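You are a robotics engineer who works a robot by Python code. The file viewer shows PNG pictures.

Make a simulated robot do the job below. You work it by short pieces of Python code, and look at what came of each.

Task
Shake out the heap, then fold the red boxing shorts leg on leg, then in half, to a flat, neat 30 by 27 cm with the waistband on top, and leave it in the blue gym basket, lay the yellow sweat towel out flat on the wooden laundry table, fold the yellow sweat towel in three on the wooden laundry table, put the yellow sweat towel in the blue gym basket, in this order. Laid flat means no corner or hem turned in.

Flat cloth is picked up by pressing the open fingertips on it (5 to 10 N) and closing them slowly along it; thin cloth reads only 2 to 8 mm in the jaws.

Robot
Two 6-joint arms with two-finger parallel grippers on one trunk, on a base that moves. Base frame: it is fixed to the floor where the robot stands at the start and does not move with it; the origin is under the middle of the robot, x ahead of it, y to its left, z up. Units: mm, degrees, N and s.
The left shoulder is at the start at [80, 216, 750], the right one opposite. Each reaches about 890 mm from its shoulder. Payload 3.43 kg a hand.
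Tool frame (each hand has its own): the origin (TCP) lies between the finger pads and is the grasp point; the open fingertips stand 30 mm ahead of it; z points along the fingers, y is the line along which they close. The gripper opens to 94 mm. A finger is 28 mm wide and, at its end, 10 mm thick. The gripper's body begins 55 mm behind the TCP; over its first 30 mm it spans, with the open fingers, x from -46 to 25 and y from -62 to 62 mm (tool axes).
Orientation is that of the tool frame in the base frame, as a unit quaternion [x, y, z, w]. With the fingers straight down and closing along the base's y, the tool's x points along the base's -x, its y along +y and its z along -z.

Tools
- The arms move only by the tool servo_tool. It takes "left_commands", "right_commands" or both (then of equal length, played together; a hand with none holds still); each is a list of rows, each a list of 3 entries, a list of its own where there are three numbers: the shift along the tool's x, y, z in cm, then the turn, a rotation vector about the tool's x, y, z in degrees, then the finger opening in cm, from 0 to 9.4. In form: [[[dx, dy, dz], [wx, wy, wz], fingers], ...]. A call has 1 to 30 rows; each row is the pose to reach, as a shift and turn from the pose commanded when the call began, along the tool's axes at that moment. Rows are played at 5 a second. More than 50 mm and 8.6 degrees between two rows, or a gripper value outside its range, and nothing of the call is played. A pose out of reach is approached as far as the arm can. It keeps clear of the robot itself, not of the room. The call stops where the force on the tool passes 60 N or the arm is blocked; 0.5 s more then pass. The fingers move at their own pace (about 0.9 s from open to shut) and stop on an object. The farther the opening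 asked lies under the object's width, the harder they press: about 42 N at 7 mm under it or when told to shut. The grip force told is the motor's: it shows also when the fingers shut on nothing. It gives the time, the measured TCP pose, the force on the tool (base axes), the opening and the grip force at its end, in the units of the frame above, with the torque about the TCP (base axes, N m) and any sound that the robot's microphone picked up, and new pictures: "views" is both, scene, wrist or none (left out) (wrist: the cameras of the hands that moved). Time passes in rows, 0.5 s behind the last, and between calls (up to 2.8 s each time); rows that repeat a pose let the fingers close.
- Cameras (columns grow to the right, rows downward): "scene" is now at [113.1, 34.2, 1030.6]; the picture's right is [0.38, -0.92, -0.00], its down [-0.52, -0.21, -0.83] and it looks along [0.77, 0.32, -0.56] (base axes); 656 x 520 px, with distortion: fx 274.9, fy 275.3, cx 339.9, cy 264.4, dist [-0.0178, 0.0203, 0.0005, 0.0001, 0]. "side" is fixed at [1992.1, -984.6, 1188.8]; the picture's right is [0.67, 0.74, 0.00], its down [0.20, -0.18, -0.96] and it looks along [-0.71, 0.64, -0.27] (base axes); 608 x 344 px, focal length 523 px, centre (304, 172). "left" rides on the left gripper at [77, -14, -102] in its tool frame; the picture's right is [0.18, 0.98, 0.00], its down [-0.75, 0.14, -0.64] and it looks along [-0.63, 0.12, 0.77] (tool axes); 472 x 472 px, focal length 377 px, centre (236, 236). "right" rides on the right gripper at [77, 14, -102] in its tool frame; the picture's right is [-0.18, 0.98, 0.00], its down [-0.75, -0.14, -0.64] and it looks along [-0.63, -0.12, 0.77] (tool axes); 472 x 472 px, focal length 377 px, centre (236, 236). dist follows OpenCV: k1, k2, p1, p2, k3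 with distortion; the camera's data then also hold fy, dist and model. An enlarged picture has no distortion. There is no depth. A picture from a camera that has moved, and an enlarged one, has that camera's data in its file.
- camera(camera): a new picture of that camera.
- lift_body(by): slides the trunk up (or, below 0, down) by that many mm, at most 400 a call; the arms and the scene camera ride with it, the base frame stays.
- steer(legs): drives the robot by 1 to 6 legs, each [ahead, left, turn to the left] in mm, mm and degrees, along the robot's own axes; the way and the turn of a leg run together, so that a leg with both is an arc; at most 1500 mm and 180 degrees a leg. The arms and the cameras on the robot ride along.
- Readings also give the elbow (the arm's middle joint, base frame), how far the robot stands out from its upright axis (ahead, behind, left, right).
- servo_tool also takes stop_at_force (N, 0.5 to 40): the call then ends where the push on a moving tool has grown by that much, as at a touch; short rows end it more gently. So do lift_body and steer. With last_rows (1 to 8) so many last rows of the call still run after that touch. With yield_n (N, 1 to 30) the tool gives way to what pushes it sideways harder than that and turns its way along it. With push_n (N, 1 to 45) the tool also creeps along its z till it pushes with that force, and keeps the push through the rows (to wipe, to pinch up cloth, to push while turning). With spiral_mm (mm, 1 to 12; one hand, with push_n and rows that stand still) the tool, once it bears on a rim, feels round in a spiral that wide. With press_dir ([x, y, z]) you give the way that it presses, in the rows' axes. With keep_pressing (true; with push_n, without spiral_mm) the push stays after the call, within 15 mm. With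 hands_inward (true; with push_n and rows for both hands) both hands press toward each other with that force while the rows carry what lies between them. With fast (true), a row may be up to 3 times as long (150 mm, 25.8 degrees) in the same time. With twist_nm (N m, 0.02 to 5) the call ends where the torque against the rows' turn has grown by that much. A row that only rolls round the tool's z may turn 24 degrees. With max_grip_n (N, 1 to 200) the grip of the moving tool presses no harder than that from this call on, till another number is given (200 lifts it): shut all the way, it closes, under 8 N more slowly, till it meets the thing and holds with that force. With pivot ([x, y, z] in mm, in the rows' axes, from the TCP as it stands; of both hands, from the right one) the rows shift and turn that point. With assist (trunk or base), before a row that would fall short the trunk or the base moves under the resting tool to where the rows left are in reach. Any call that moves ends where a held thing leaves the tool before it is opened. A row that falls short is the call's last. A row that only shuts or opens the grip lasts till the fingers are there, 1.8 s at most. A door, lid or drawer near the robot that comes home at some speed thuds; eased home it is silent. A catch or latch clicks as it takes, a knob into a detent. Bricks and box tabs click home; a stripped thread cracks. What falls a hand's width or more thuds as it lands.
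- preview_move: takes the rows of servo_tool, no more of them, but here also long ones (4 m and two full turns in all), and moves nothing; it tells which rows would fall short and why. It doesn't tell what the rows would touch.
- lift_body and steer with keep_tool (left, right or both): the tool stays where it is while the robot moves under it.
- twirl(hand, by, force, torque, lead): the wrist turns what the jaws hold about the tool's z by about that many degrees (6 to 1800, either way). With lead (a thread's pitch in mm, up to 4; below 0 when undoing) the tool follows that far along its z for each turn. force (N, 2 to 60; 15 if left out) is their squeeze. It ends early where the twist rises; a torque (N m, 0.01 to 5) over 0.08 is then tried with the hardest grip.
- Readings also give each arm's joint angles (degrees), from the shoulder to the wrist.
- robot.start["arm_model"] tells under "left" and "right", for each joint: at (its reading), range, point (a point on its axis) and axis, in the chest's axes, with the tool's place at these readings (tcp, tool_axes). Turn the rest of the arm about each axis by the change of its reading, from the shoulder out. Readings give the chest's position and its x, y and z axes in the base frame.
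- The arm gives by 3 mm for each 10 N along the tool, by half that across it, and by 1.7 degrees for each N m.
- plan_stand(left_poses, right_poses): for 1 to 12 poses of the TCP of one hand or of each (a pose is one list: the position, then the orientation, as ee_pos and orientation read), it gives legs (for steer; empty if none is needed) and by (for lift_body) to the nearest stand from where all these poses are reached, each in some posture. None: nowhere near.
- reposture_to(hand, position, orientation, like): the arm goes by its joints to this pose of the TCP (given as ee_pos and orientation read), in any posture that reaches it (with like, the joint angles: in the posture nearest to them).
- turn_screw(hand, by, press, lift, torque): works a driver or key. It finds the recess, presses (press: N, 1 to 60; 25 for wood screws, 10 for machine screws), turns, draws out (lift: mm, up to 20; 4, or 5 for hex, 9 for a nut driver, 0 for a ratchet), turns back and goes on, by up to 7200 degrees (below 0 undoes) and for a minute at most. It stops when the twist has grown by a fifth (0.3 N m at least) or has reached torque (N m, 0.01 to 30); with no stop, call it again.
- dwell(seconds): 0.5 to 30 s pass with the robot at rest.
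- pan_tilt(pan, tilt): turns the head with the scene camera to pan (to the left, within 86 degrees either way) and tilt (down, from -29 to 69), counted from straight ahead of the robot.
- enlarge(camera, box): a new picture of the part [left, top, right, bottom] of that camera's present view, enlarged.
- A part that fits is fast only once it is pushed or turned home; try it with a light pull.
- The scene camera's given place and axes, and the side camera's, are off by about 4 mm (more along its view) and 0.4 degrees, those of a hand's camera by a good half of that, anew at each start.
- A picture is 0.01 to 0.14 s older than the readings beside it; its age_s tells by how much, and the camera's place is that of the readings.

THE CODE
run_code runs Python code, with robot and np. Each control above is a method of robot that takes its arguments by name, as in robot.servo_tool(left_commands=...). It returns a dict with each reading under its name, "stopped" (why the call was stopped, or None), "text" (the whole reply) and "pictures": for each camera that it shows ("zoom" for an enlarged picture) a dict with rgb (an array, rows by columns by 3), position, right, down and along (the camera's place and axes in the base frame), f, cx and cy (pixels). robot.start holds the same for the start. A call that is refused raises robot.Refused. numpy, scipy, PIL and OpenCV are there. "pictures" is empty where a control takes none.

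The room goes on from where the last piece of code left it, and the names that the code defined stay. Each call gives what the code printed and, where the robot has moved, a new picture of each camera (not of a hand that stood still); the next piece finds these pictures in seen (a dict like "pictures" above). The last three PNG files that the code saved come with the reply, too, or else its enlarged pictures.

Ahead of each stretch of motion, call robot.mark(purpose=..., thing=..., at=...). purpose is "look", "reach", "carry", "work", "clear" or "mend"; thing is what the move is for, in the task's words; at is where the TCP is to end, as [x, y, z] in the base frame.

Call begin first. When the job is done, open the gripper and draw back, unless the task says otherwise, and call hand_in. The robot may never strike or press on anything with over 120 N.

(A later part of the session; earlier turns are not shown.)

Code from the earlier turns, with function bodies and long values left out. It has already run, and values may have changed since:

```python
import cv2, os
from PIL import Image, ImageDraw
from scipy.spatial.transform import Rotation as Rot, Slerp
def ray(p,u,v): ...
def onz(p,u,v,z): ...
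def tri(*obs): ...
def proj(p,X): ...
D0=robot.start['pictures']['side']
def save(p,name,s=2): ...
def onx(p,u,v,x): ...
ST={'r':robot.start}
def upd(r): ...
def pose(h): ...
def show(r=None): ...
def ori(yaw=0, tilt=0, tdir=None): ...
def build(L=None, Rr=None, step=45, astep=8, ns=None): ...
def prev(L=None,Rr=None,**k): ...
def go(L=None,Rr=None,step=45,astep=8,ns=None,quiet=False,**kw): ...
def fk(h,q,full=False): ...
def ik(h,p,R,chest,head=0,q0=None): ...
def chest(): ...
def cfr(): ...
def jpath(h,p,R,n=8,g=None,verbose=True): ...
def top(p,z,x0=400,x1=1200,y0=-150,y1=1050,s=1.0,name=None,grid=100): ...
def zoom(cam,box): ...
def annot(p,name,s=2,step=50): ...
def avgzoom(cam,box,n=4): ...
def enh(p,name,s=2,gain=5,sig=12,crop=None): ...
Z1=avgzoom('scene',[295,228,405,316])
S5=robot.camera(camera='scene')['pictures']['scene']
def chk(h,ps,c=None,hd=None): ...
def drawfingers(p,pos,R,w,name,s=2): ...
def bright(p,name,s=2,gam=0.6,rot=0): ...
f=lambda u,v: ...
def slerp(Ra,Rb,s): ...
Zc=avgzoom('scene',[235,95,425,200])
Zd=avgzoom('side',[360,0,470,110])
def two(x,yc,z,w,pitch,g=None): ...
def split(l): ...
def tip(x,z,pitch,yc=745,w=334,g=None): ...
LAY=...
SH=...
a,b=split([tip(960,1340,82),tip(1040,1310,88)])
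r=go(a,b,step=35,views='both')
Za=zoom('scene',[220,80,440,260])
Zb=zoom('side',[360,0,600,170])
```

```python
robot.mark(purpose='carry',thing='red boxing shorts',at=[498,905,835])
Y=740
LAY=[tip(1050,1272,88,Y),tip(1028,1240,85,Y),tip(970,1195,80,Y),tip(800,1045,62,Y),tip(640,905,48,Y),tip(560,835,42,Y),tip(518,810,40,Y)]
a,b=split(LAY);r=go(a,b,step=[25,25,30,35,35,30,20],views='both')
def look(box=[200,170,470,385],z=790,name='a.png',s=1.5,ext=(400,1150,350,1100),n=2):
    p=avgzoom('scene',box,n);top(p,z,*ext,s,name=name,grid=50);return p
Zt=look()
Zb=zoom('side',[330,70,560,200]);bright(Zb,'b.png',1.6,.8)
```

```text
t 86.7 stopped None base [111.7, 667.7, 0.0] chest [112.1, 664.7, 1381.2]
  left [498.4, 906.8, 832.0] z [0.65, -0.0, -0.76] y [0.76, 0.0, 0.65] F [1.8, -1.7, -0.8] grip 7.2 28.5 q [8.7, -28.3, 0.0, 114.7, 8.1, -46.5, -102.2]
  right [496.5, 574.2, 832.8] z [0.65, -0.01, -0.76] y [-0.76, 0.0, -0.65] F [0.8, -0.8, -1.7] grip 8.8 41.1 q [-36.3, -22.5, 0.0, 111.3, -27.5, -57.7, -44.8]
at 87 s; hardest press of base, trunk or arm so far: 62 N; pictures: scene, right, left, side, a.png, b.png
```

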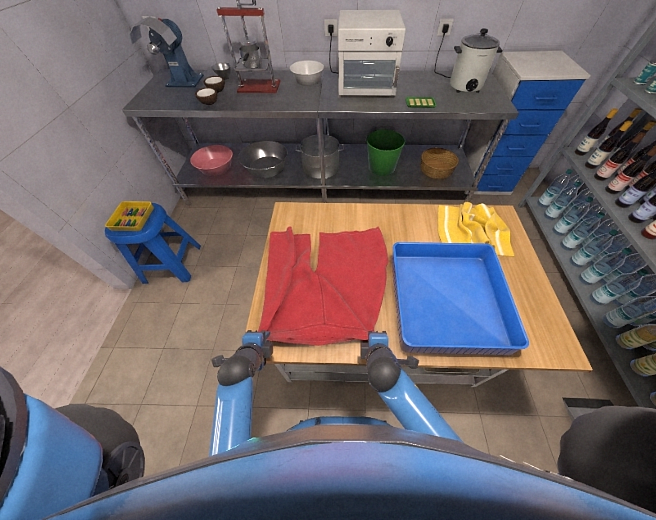

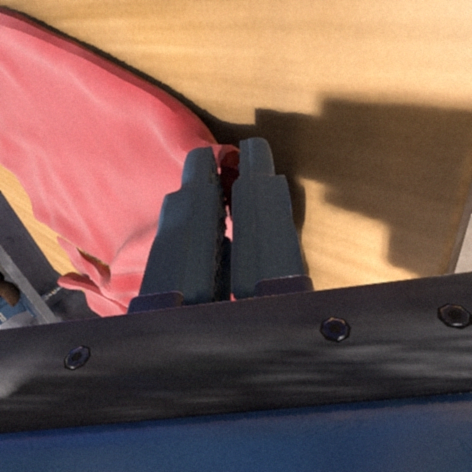

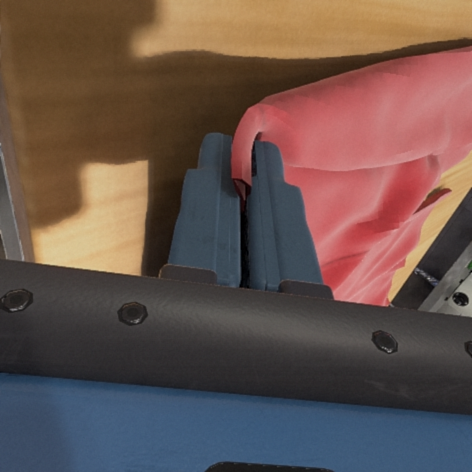

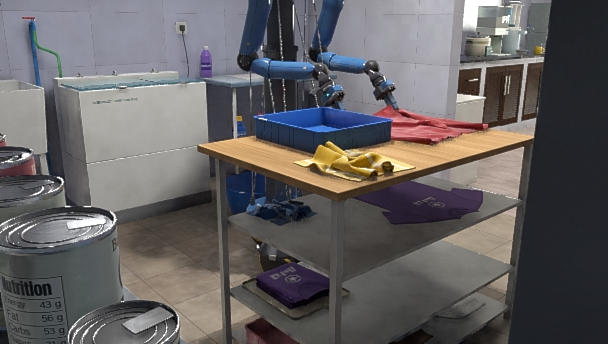

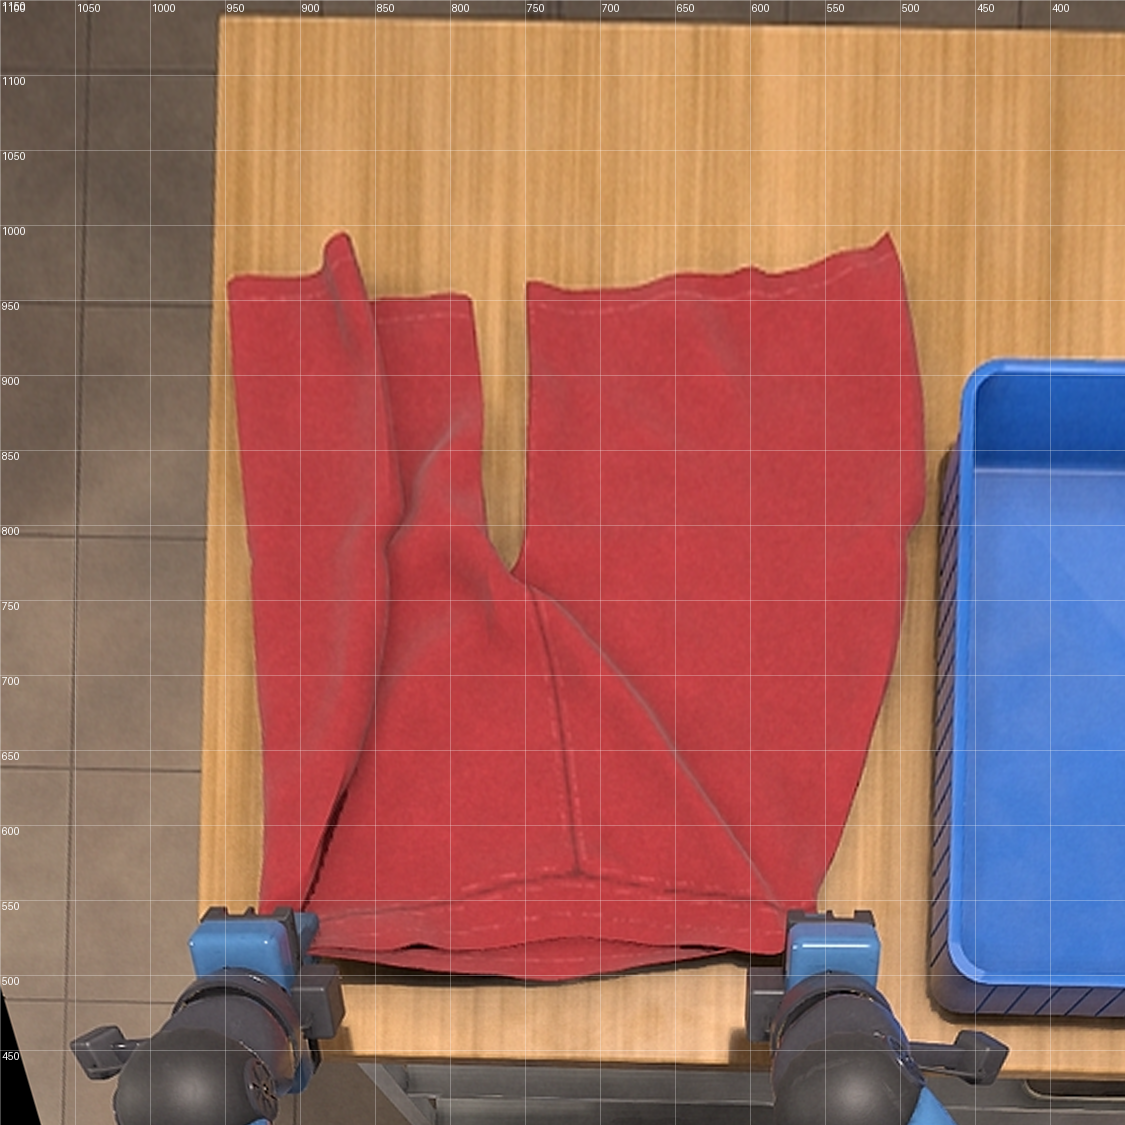

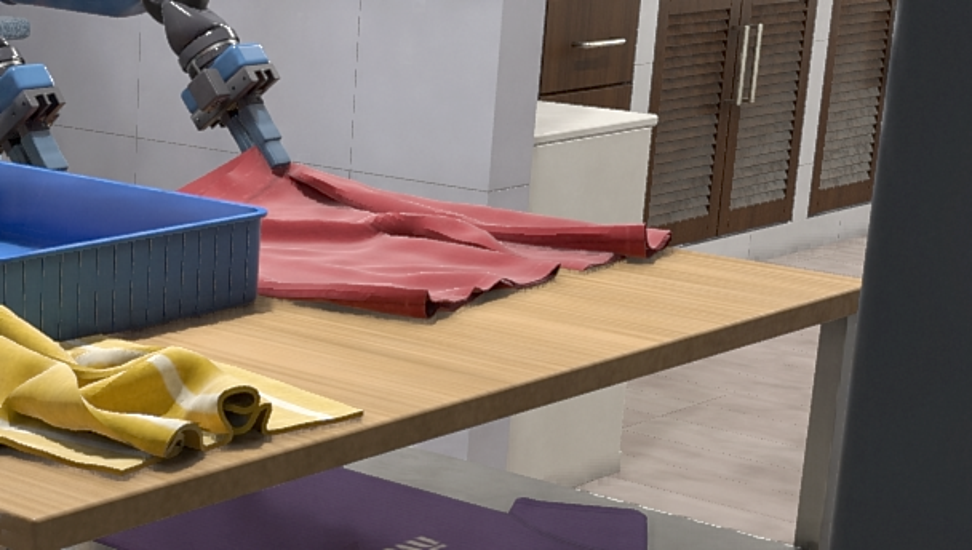

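```python
robot.mark(purpose='clear',thing='red boxing shorts',at=[430,930,980])
pl,Rl=pose('left');pr,Rr_=pose('right');tz=Rl.apply([0,0,1])
Lp=[(None,None,30),(None,None,30),(pl-tz*60+[-8,0,-5],None,32),([430,930,980],ori(-45,30,0),50)]
Rp=[(None,None,30),(None,None,30),(pr-tz*60+[-8,0,-5],None,32),([430,540,980],ori(45,30,0),50)]
chk('left',Lp[-1:]);chk('right',Rp[-1:])
r=go(Lp,Rp,step=[20,20,20,35],ns=[2,1,0,0])
Zt=look()
Zb=zoom('side',[330,70,560,200]);bright(Zb,'b.png',1.6,.8)
```

```text
left [430. 930. 980.] q [ 20.2 -31.4   0.  147.   10.  -87.2 -63.1] err 1.1
right [430. 540. 980.] q [-33.9 -27.6   0.  145.3 -16.2 -92.  -15.4] err 0.0
t 91.4 stopped None base [111.7, 667.7, 0.0] chest [112.5, 665.0, 1381.2]
  left [438.2, 921.2, 942.5] z [0.55, 0.02, -0.84] y [0.73, 0.48, 0.49] F [1.3, -1.8, 1.0] grip 47.2 0.1 q [15.0, -34.9, 0.0, 140.7, 7.3, -73.3, -75.8]
  right [435.6, 545.9, 960.9] z [0.52, -0.01, -0.85] y [-0.67, 0.61, -0.42] F [0.3, -1.3, -0.6] grip 46.8 0.1 q [-35.9, -28.2, 0.0, 141.5, -18.5, -87.5, -19.5]
  >> left hand out of reach, approached as far as the arm can: row 12 (row 12: the arm would meet the robot's body; short by 21.0 mm and 9.0 degrees)
at 91 s; hardest press of base, trunk or arm so far: 62 N; pictures: scene, right, left, side, a.png, b.png
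```

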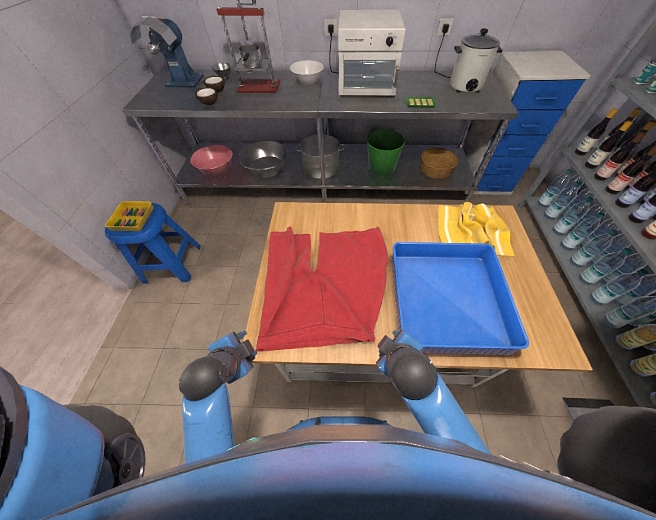

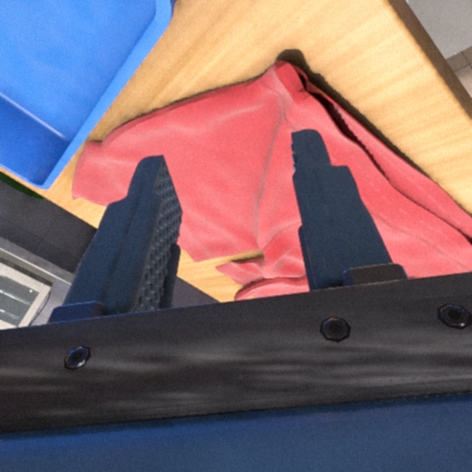

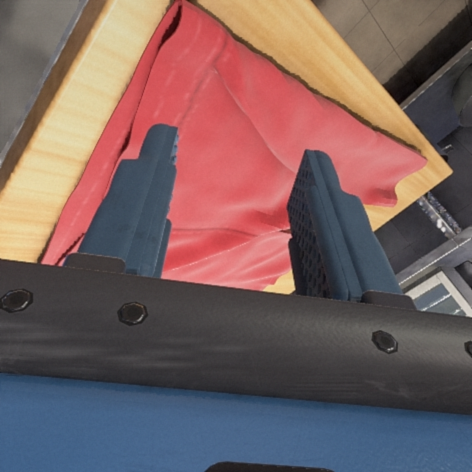

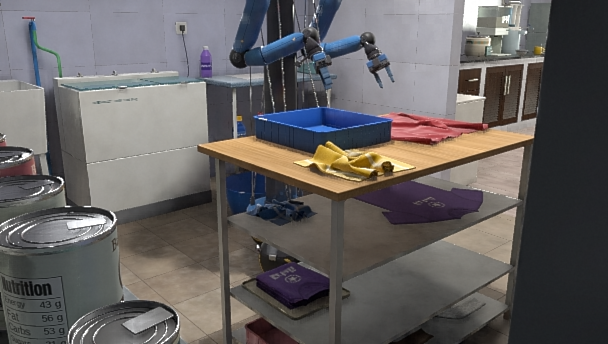

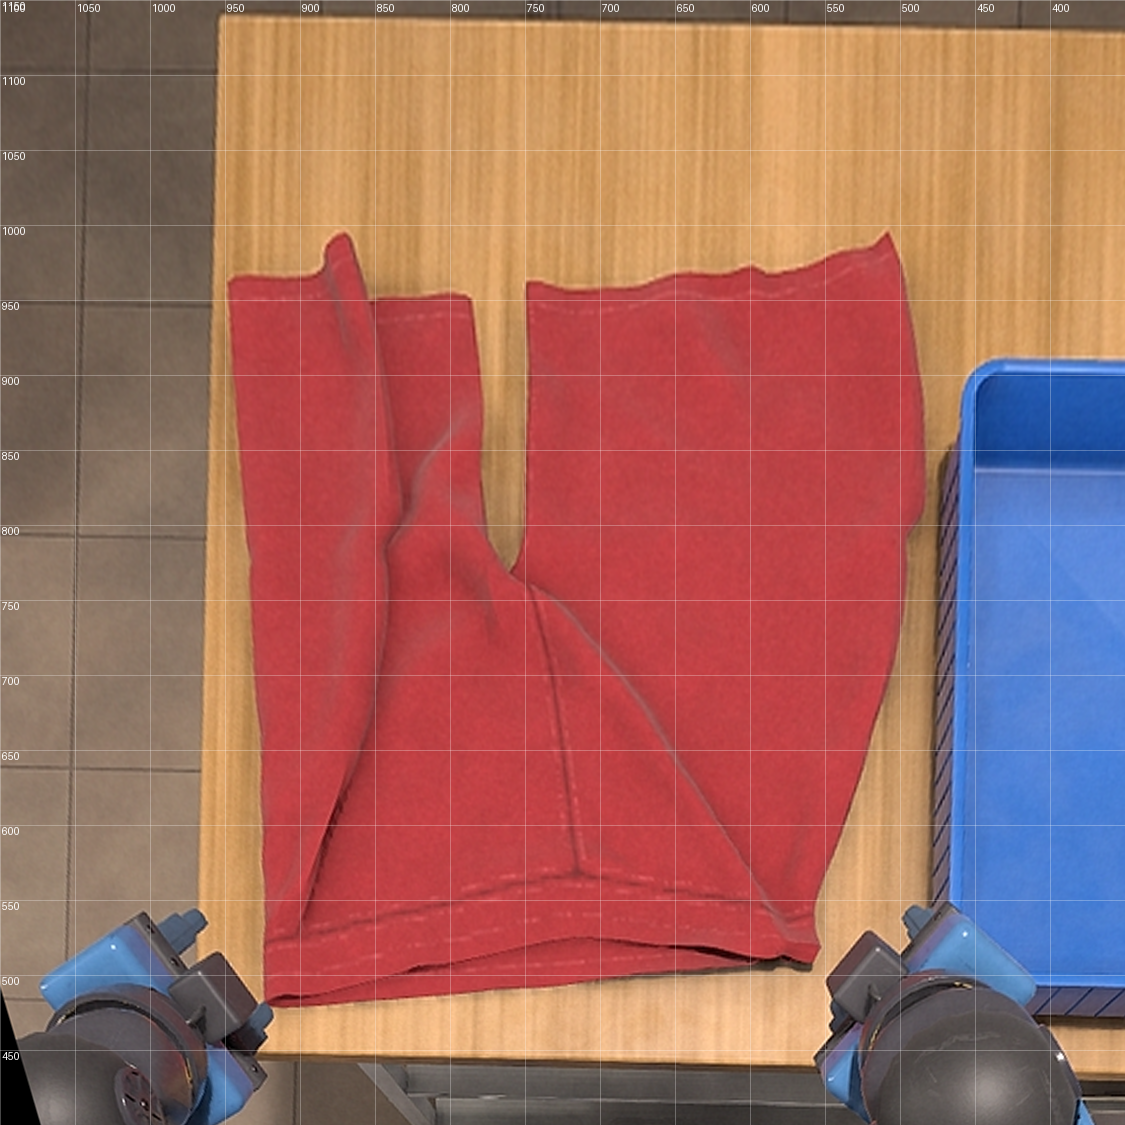

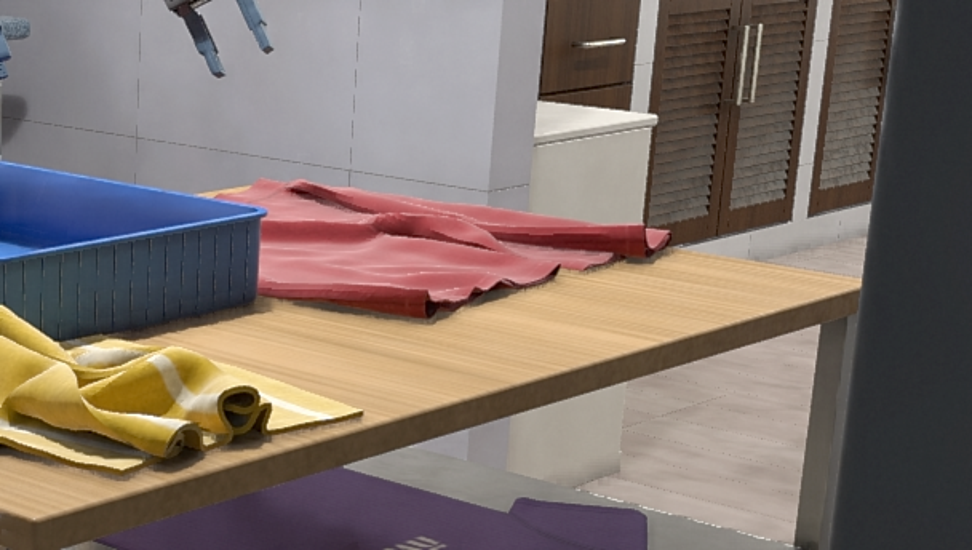

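```python
WL=seen['left'];WR=seen['right']
ext=(420,720,450,1000)
A=top(Zt,785,*ext,2,grid=0);B=top(WL,785,*ext,2,grid=0);C=top(WR,785,*ext,2,grid=0)
def redmask(im):
    f=im.astype(float);return ((f[...,0]>1.45*f[...,1])&(f[...,2]>0.75*f[...,1])&(f[...,0]>40)).astype(np.uint8)
def overlay(base,other,col=(0,255,0)):
    o=base.copy();cs,_=cv2.findContours(redmask(other),cv2.RETR_LIST,cv2.CHAIN_APPROX_NONE);cv2.drawContours(o,[c for c in cs if len(c)>60],-1,col,1);return o
Image.fromarray(np.vstack([overlay(B,A),overlay(C,A)])).save('a.png')
Zs=avgzoom('scene',[250,215,360,300]);bright(Zs,'b.png',1.8,.9)
```

```text
at 91 s; hardest press of base, trunk or arm so far: 62 N; pictures: a.png, b.png
```

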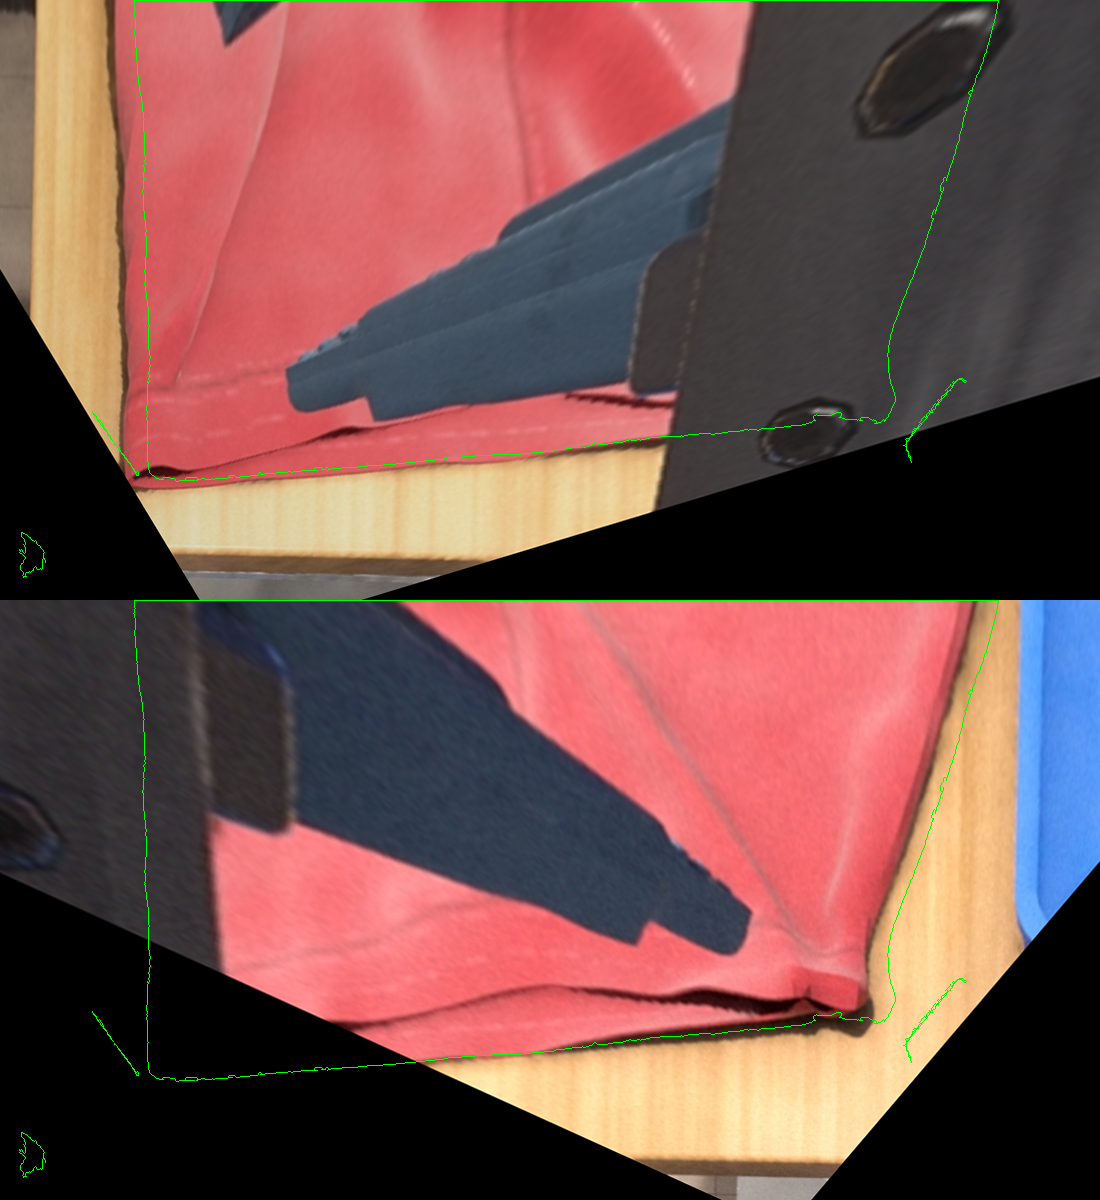

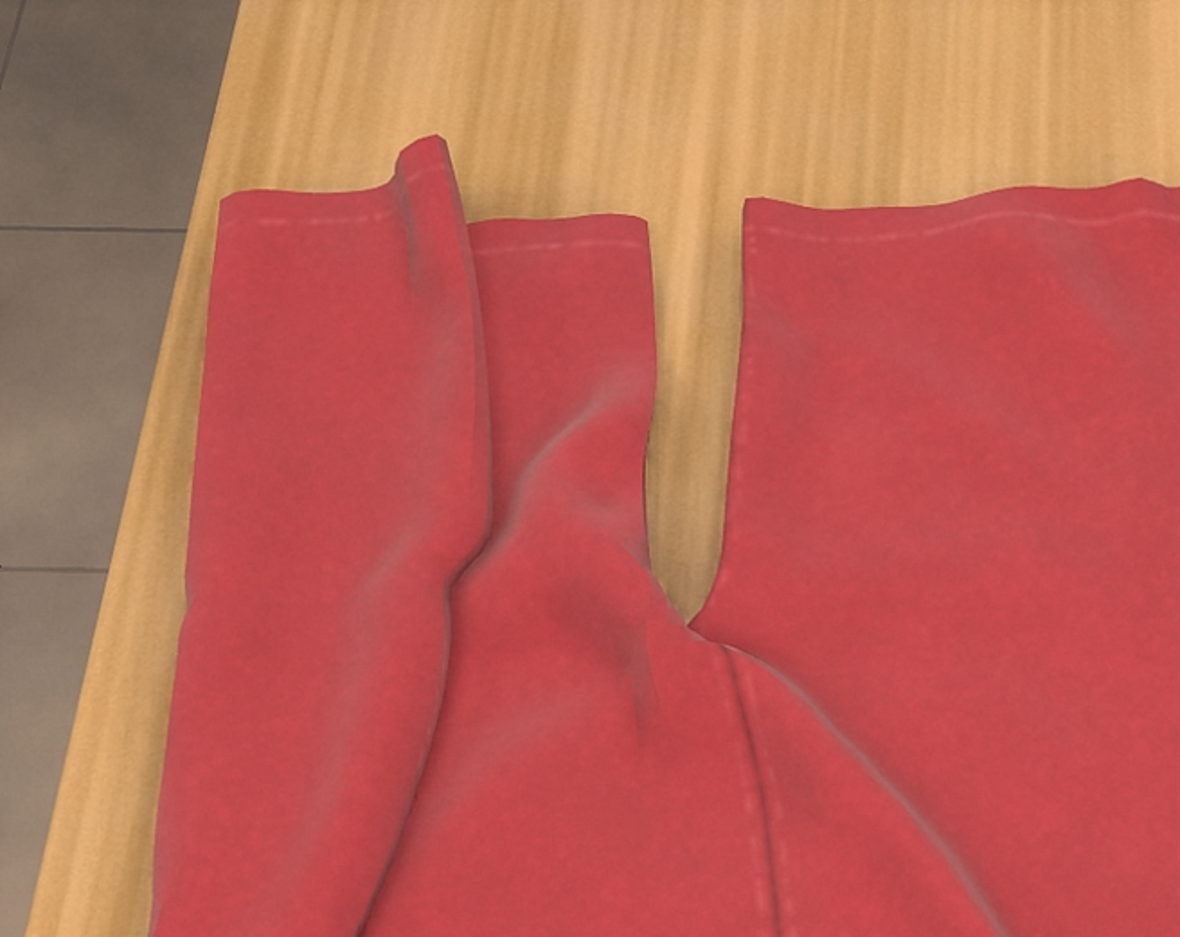

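```python
def fix(p):
    if p.get('fixed'): return p
    p=dict(p);r_,d_,a_=[np.array(p[k],float) for k in('right','down','along')]
    R=Rot.from_rotvec(-d_*np.radians(0.52)-r_*np.radians(0.17))
    p['position']=np.array(p['position'])-4*r_
    p['right'],p['down'],p['along']=R.apply(r_),R.apply(d_),R.apply(a_);p['fixed']=True;return p
print(onz(fix(Z1),775/1.5,343/1.5,790),onz(Z1,775/1.5,343/1.5,790))
def look(box=[200,170,470,385],z=788,name='a.png',s=1.5,ext=(400,1150,350,1100),n=2):
    p=fix(avgzoom('scene',box,n));top(p,z,*ext,s,name=name,grid=50);return p
def tcp(tipxyz,R): return np.array(tipxyz,float)-30*R.apply([0,0,1])
def T(tipxyz,R,g=None): return (tcp(tipxyz,R),R,g)
def segd(a,b,c,d):
    s=np.linspace(0,1,15)[:,None];P=a+s*(b-a);Q=c+s*(d-c);return np.linalg.norm(P[:,None]-Q[None],axis=2).min()
def armseg(h,q,c):
    p,R,pts=fk(h,q,True);c=np.array(c,float)
    return [(pts[1]+c,pts[3]+c,58),(pts[3]+c,pts[5]+c,45),(pts[5]+c,p+c-60*R[:,2],55),(p+c-100*R[:,2],p+c-102*R[:,2]+80*R[:,0],22)]
def both(Ls,Rs,c):
    ql=ST['r']['left_joint angles'];qr=ST['r']['right_joint angles']
    for a,b in zip(Ls,Rs):
        ql,el=ik('left',a[0],a[1],c,0,ql);qr,er=ik('right',b[0],b[1],c,0,qr)
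        cl=min(segd(s[0],s[1],t[0],t[1])-s[2]-t[2] for s in armseg('left',ql,c) for t in armseg('right',qr,c))
        print('L',np.delete(ql,2).round(),round(el),'R',np.delete(qr,2).round(),round(er),'clear',round(cl))
for cz in (1290,1330):
    print(cz)
    both([T([500,921,785],ori(0,0)),T([500,921,805],ori(0,5)),T([502,885,855],ori(0,12))],[T([935,940,785],ori(0,25)),T([920,1035,815],ori(5,40)),T([935,920,950],ori(0,35))],[200,855,cz])
    both([T([515,640,855],ori(0,12)),T([527,606,805],ori(0,5))],[T([945,675,950],ori(0,35)),T([955,552,810],ori(0,25))],[200,610,cz])
```

```text
[733.7 534.5 790. ] [737.  521.7 790. ]
1290
L [ -34.  -12.  125.    0. -113.   34.] 0 R [-28.  59.  13. -15. -49.  36.] 11 clear 72
L [ -37.  -14.  131.   -3. -113.   36.] 0 R [-38.  59.  13. -32. -41.  52.] 4 clear 24
L [ -47.  -11.  136.  -10. -115.   42.] 9 R [-28.  45.  67. -16. -80.  27.] 0 clear 23
L [ -45.   -9.  134.   -9. -115.   40.] 8 R [-28.  47.  63. -16. -79.  27.] 0 clear 19
L [ -44.   -3.  121.   -4. -114.   42.] 0 R [-15.  44.  47.  -7. -67.  17.] 0 clear 32
1330
L [ -34.  -14.  119.    0. -106.   34.] 0 R [-28.  56.  13. -16. -45.  37.] 27 clear 87
L [ -37.  -16.  125.   -3. -105.   36.] 0 R [-38.  56.  13. -34. -37.  54.] 21 clear 40
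L [ -47.  -13.  131.   -9. -109.   43.] 0 R [-28.  43.  62. -16. -75.  28.] 0 clear 21
L [ -45.  -11.  129.   -9. -109.   41.] 0 R [-28.  45.  59. -16. -73.  28.] 0 clear 18
L [ -44.   -5.  115.   -4. -106.   43.] 0 R [-15.  47.  35.  -8. -57.  18.] 0 clear 48
at 91 s; hardest press of base, trunk or arm so far: 62 N; pictures: none, as the robot has not moved
```

```python
for bx,by,cz in ((240,860,1300),(250,850,1310)):
    print(bx,by,cz)
    both([T([500,921,785],ori(0,0)),T([500,921,805],ori(0,6)),T([502,885,855],ori(0,16))],[T([935,940,785],ori(0,25)),T([920,1030,815],ori(5,36)),T([935,920,950],ori(0,35))],[bx,by,cz])
    both([T([515,640,855],ori(0,16)),T([527,606,805],ori(0,5))],[T([945,675,950],ori(0,35)),T([955,552,810],ori(0,22))],[bx,by-245,cz])
print(onz(D0,224,296,0),onz(D0,243,256,250),onz(D0,150,300,0))
```

```text
240 860 1300
L [ -41.  -17.  128.    0. -111.   41.] 0 R [-30.  45.  38. -14. -62.  34.] 0 clear 46
L [ -45.  -20.  133.   -4. -109.   43.] 0 R [-39.  45.  41. -23. -56.  42.] 0 clear 9
L [ -58.  -16.  138.  -15. -113.   51.] 0 R [-30.  38.  78. -17. -85.  27.] 0 clear 30
L [ -56.  -15.  137.  -14. -113.   49.] 0 R [-29.  39.  75. -16. -84.  27.] 0 clear 27
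L [ -50.   -7.  123.   -4. -112.   49.] 0 R [-16.  37.  58.  -6. -74.  16.] 0 clear 36
250 850 1310
L [ -40.  -20.  128.    0. -108.   40.] 0 R [-31.  45.  37. -14. -61.  36.] 0 clear 56
L [ -45.  -23.  133.   -4. -106.   43.] 0 R [-40.  45.  38. -24. -55.  44.] 0 clear 19
L [ -59.  -19.  139.  -15. -111.   53.] 0 R [-31.  37.  78. -17. -84.  28.] 0 clear 39
L [ -56.  -18.  138.  -14. -110.   50.] 0 R [-31.  38.  76. -17. -83.  28.] 0 clear 35
L [ -51.  -10.  124.   -4. -110.   49.] 0 R [-17.  36.  59.  -6. -74.  17.] 0 clear 44
[162.8 175.1   0. ] [317.6 179.5 250. ] [-29.2 -91.3   0. ]
at 91 s; hardest press of base, trunk or arm so far: 62 N; pictures: none, as the robot has not moved
```

```python
im=Image.fromarray(D0['rgb']).crop((100,200,280,330)).resize((1260,910),Image.BICUBIC);g=(np.array(im)/255.)**.6;im=Image.fromarray((g*255).astype(np.uint8));d=ImageDraw.Draw(im)
def pl_(P,col):
    uv=(proj(D0,P)+.5-[100,200])*7;d.line([tuple(u) for u in uv],fill=col,width=2)
a=np.linspace(0,2*np.pi,60)
for rad,col in((250,'lime'),(300,'yellow'),(340,'red')):
    pl_(np.stack([rad*np.cos(a),rad*np.sin(a),0*a],1),col)
for x,col in((250,'lime'),(300,'yellow'),(340,'red')):
    pl_([[x,-250,260],[x,250,260]],col)
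im.save('a.png')
print(onz(fix(Zt),0,0,0)); S=fix(robot.camera(camera='scene')['pictures']['scene'])
for z in (100,256,527): print(z,onz(S,300,381,z),onz(S,300,373,z),onz(S,300,365,z))
print(onz(S,340,417,280))
Zq=zoom('scene',[250,350,430,450]);bright(Zq,'b.png',1.5,.7)
```

```text
[2444.8 2035.9    0. ]
100 [532.3 892.  100. ] [572.5 895.5 100. ] [614.  899.1 100. ]
256 [500.  869.3 256. ] [536.1 872.4 256. ] [573.4 875.7 256. ]
527 [443.9 829.8 527. ] [472.9 832.4 527. ] [502.8 835.  527. ]
[349.1 679.4 280. ]
at 91 s; hardest press of base, trunk or arm so far: 62 N; pictures: a.png, b.png
```

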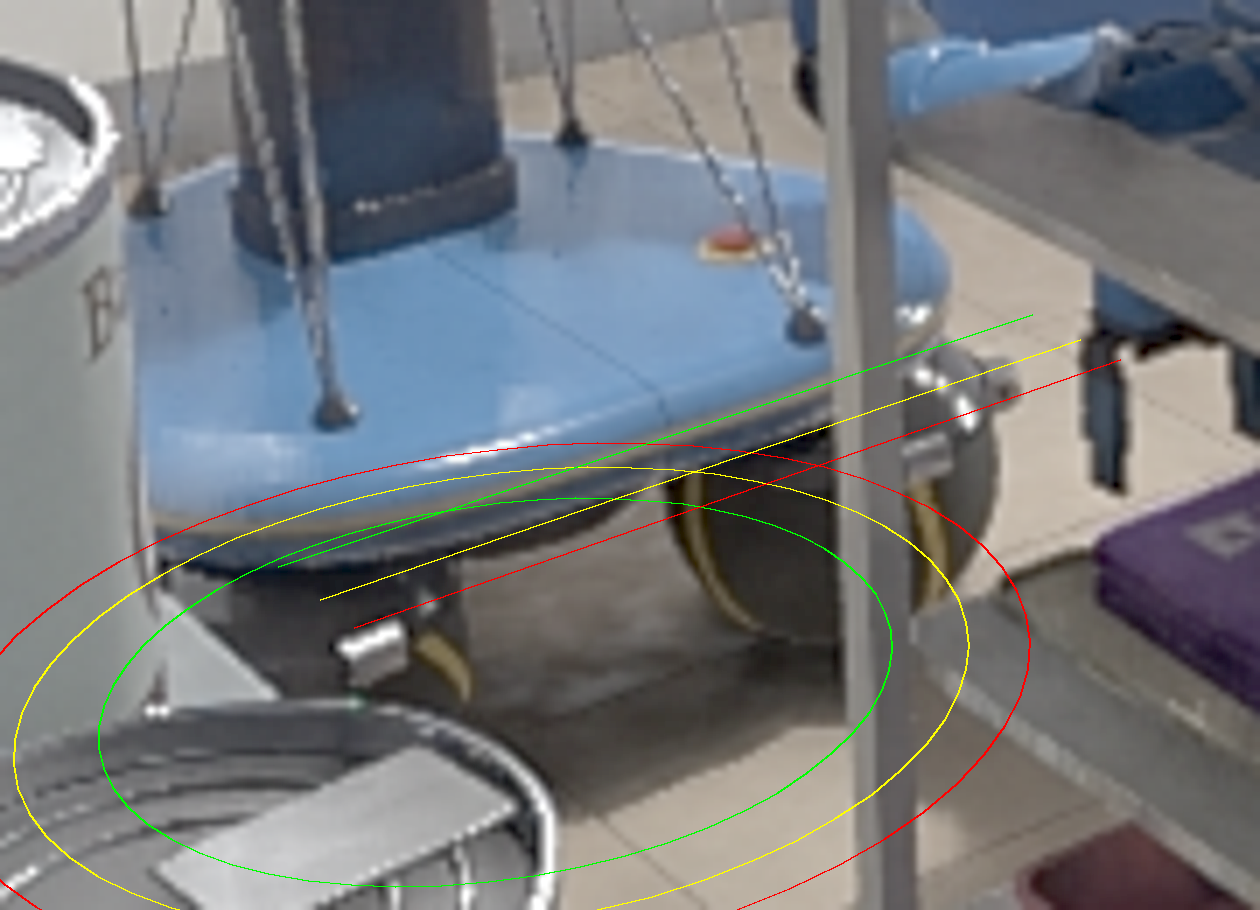

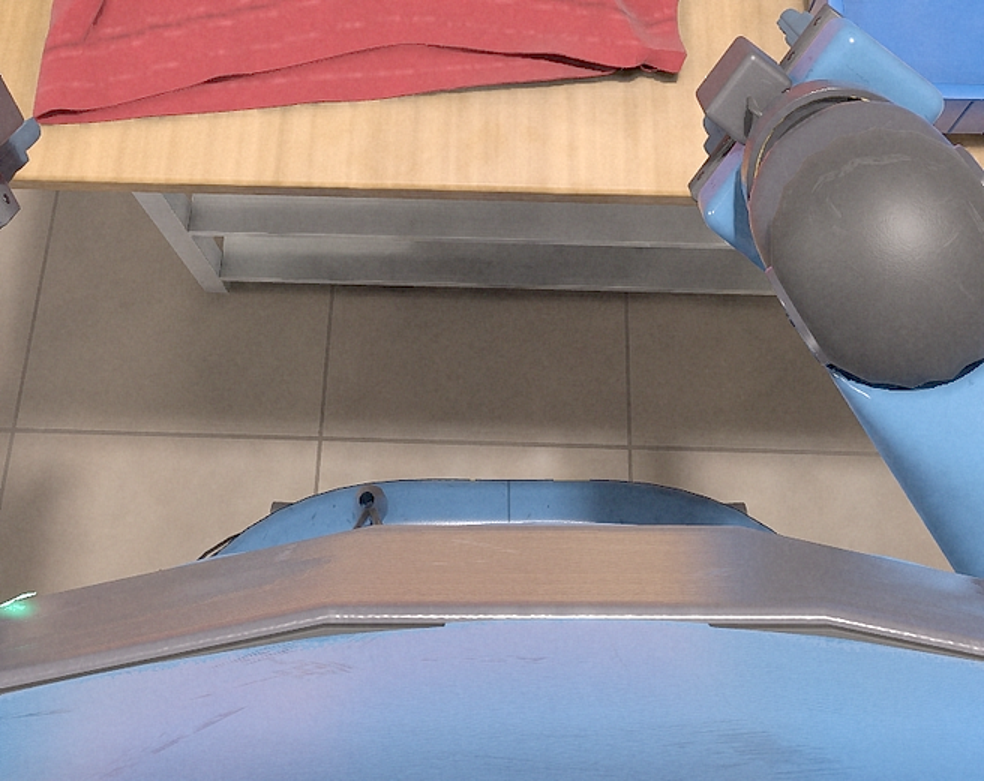

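```python
robot.mark(purpose='reach',thing='red boxing shorts',at=[925,940,812])
r=upd(robot.steer(legs=[[128,190,0]]));show();assert not r['stopped']
Lw=[([520,1030,965],ori(-30,15,0),44),T([500,921,915],ori(0,2),42)]
Rw=[([760,850,990],ori(25,28,0),44),T([935,940,915],ori(0,25),44)]
c,_=chest();both(Lw,Rw,c);prev(Lw,Rw)
```

```text
t 93.6 stopped None base [246.0, 854.7, 0.2] chest [243.2, 856.9, 1381.2]
  left [569.1, 1112.4, 941.7] z [0.55, 0.02, -0.84] y [0.73, 0.48, 0.49] F [1.1, -1.5, 1.1] grip 47.2 0.0 q [15.1, -34.9, 0.0, 140.7, 7.4, -73.3, -75.9]
  right [565.6, 736.8, 960.8] z [0.52, -0.01, -0.85] y [-0.67, 0.61, -0.42] F [0.7, -0.8, -0.9] grip 46.8 0.1 q [-35.9, -28.2, 0.0, 141.5, -18.5, -87.4, -19.6]
L [ -16.  -30.  147.   -4. -103.  -15.] 2 R [-31.  12. 110. -14. -97.   2.] 0 clear 150
L [ -42.  -18.  136.   -1. -115.   41.] 11 R [-30.  43.  51. -13. -73.  32.] 0 clear 51
rows 11
left hand would fall short: row 6, 10, 11 (row 6: joint 3 at its end (1 is at the shoulder); short by 17.0 mm and 6.0 degrees; the last pose is in reach with the trunk moved by 50.0 mm; with assist the robot looks for a place from which the rows are in reach)
at 94 s; hardest press of base, trunk or arm so far: 62 N; pictures: scene, right, left, side
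```

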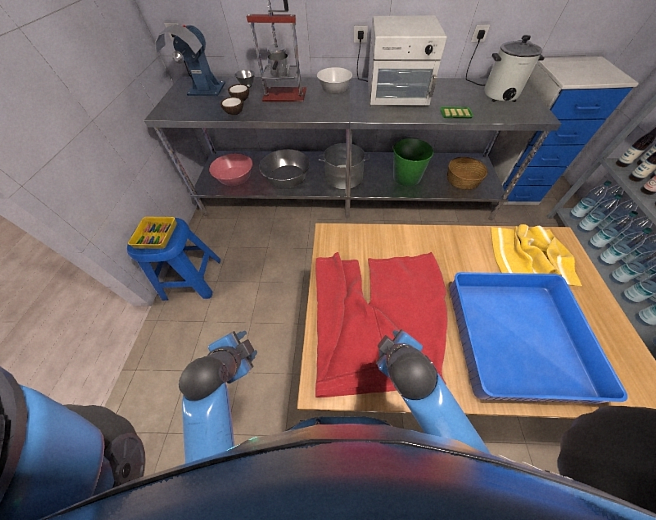

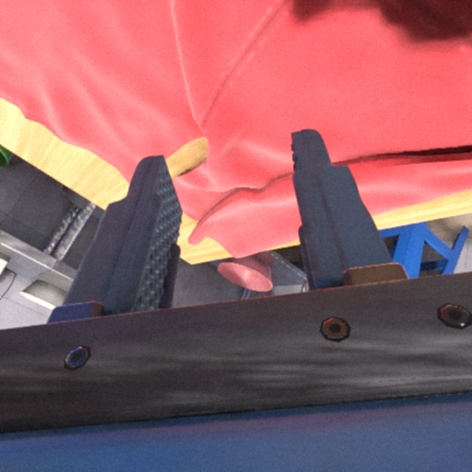

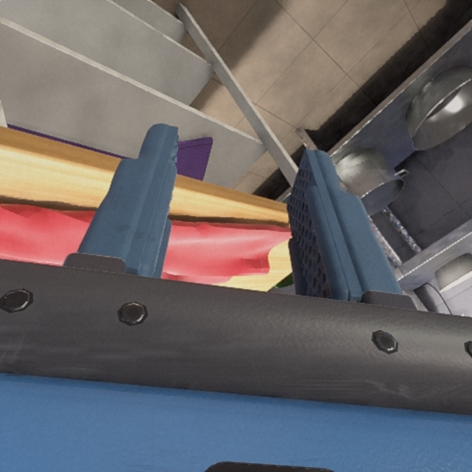

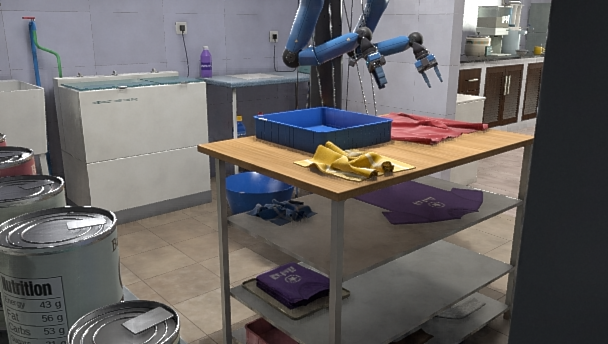

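```python
Zt=look([250,225,480,410],name='a.png')
Lw=[([535,1020,935],ori(-30,15,0),44),T([500,921,895],ori(0,6),42)]
Rw=[([760,850,970],ori(25,28,0),44),T([935,940,905],ori(0,25),44)]
def safe(L=None,Rr=None,**kw):
    rows,ab=build(L,Rr,**{k:kw[k] for k in('step','astep','ns') if k in kw})
    n=len(next(iter(rows.values())))
    if n>30: rows={h:v[::-1][::int(np.ceil(n/30))][::-1] for h,v in rows.items()}
    t=robot.preview_move(**{h+'_commands':v for h,v in rows.items()})['text']
    if not t.startswith('every'): raise RuntimeError(t)
    return go(L,Rr,**kw)
r=safe(Lw,Rw,step=40)
assert not r['stopped']
r=upd(robot.lift_body(by=-70));show()
WL=robot.camera(camera='left')['pictures']['left'];WR=robot.camera(camera='right')['pictures']['right']
drawfingers(WL,*T([500,921,786],ori(0,0))[:2],42,'b.png');drawfingers(WR,*T([935,940,788],ori(0,25))[:2],44,'c.png')
```

```text
t 96.4 stopped None base [245.8, 854.3, 0.1] chest [241.0, 854.2, 1381.2]
  left [495.4, 918.9, 926.1] z [0.11, 0.0, -0.99] y [0.0, 1.0, 0.0] F [1.0, 0.4, 0.5] grip 43.2 0.0 q [-44.9, -19.8, 0.0, 135.1, -4.7, -110.9, 42.8]
  right [920.8, 938.3, 934.0] z [0.43, 0.0, -0.9] y [-0.0, 1.0, 0.0] F [0.7, -1.1, -0.4] grip 42.8 0.1 q [-30.2, 42.9, 0.0, 49.8, -12.9, -71.0, 32.2]
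t 97.9 stopped None base [245.8, 854.3, 0.1] chest [241.8, 854.5, 1311.3]
  left [495.8, 919.3, 856.2] z [0.11, 0.0, -0.99] y [0.01, 1.0, 0.0] F [1.5, -0.8, 1.2] grip 43.2 0.0 q [-44.8, -19.9, 0.0, 135.2, -4.7, -110.8, 42.7]
  right [921.2, 938.2, 863.8] z [0.43, 0.01, -0.9] y [-0.0, 1.0, 0.01] F [0.9, -1.2, 0.1] grip 42.8 0.0 q [-30.2, 42.8, 0.0, 50.0, -12.9, -71.0, 32.1]
at 98 s; hardest press of base, trunk or arm so far: 62 N; pictures: scene, right, left, side, a.png, b.png, c.png
```

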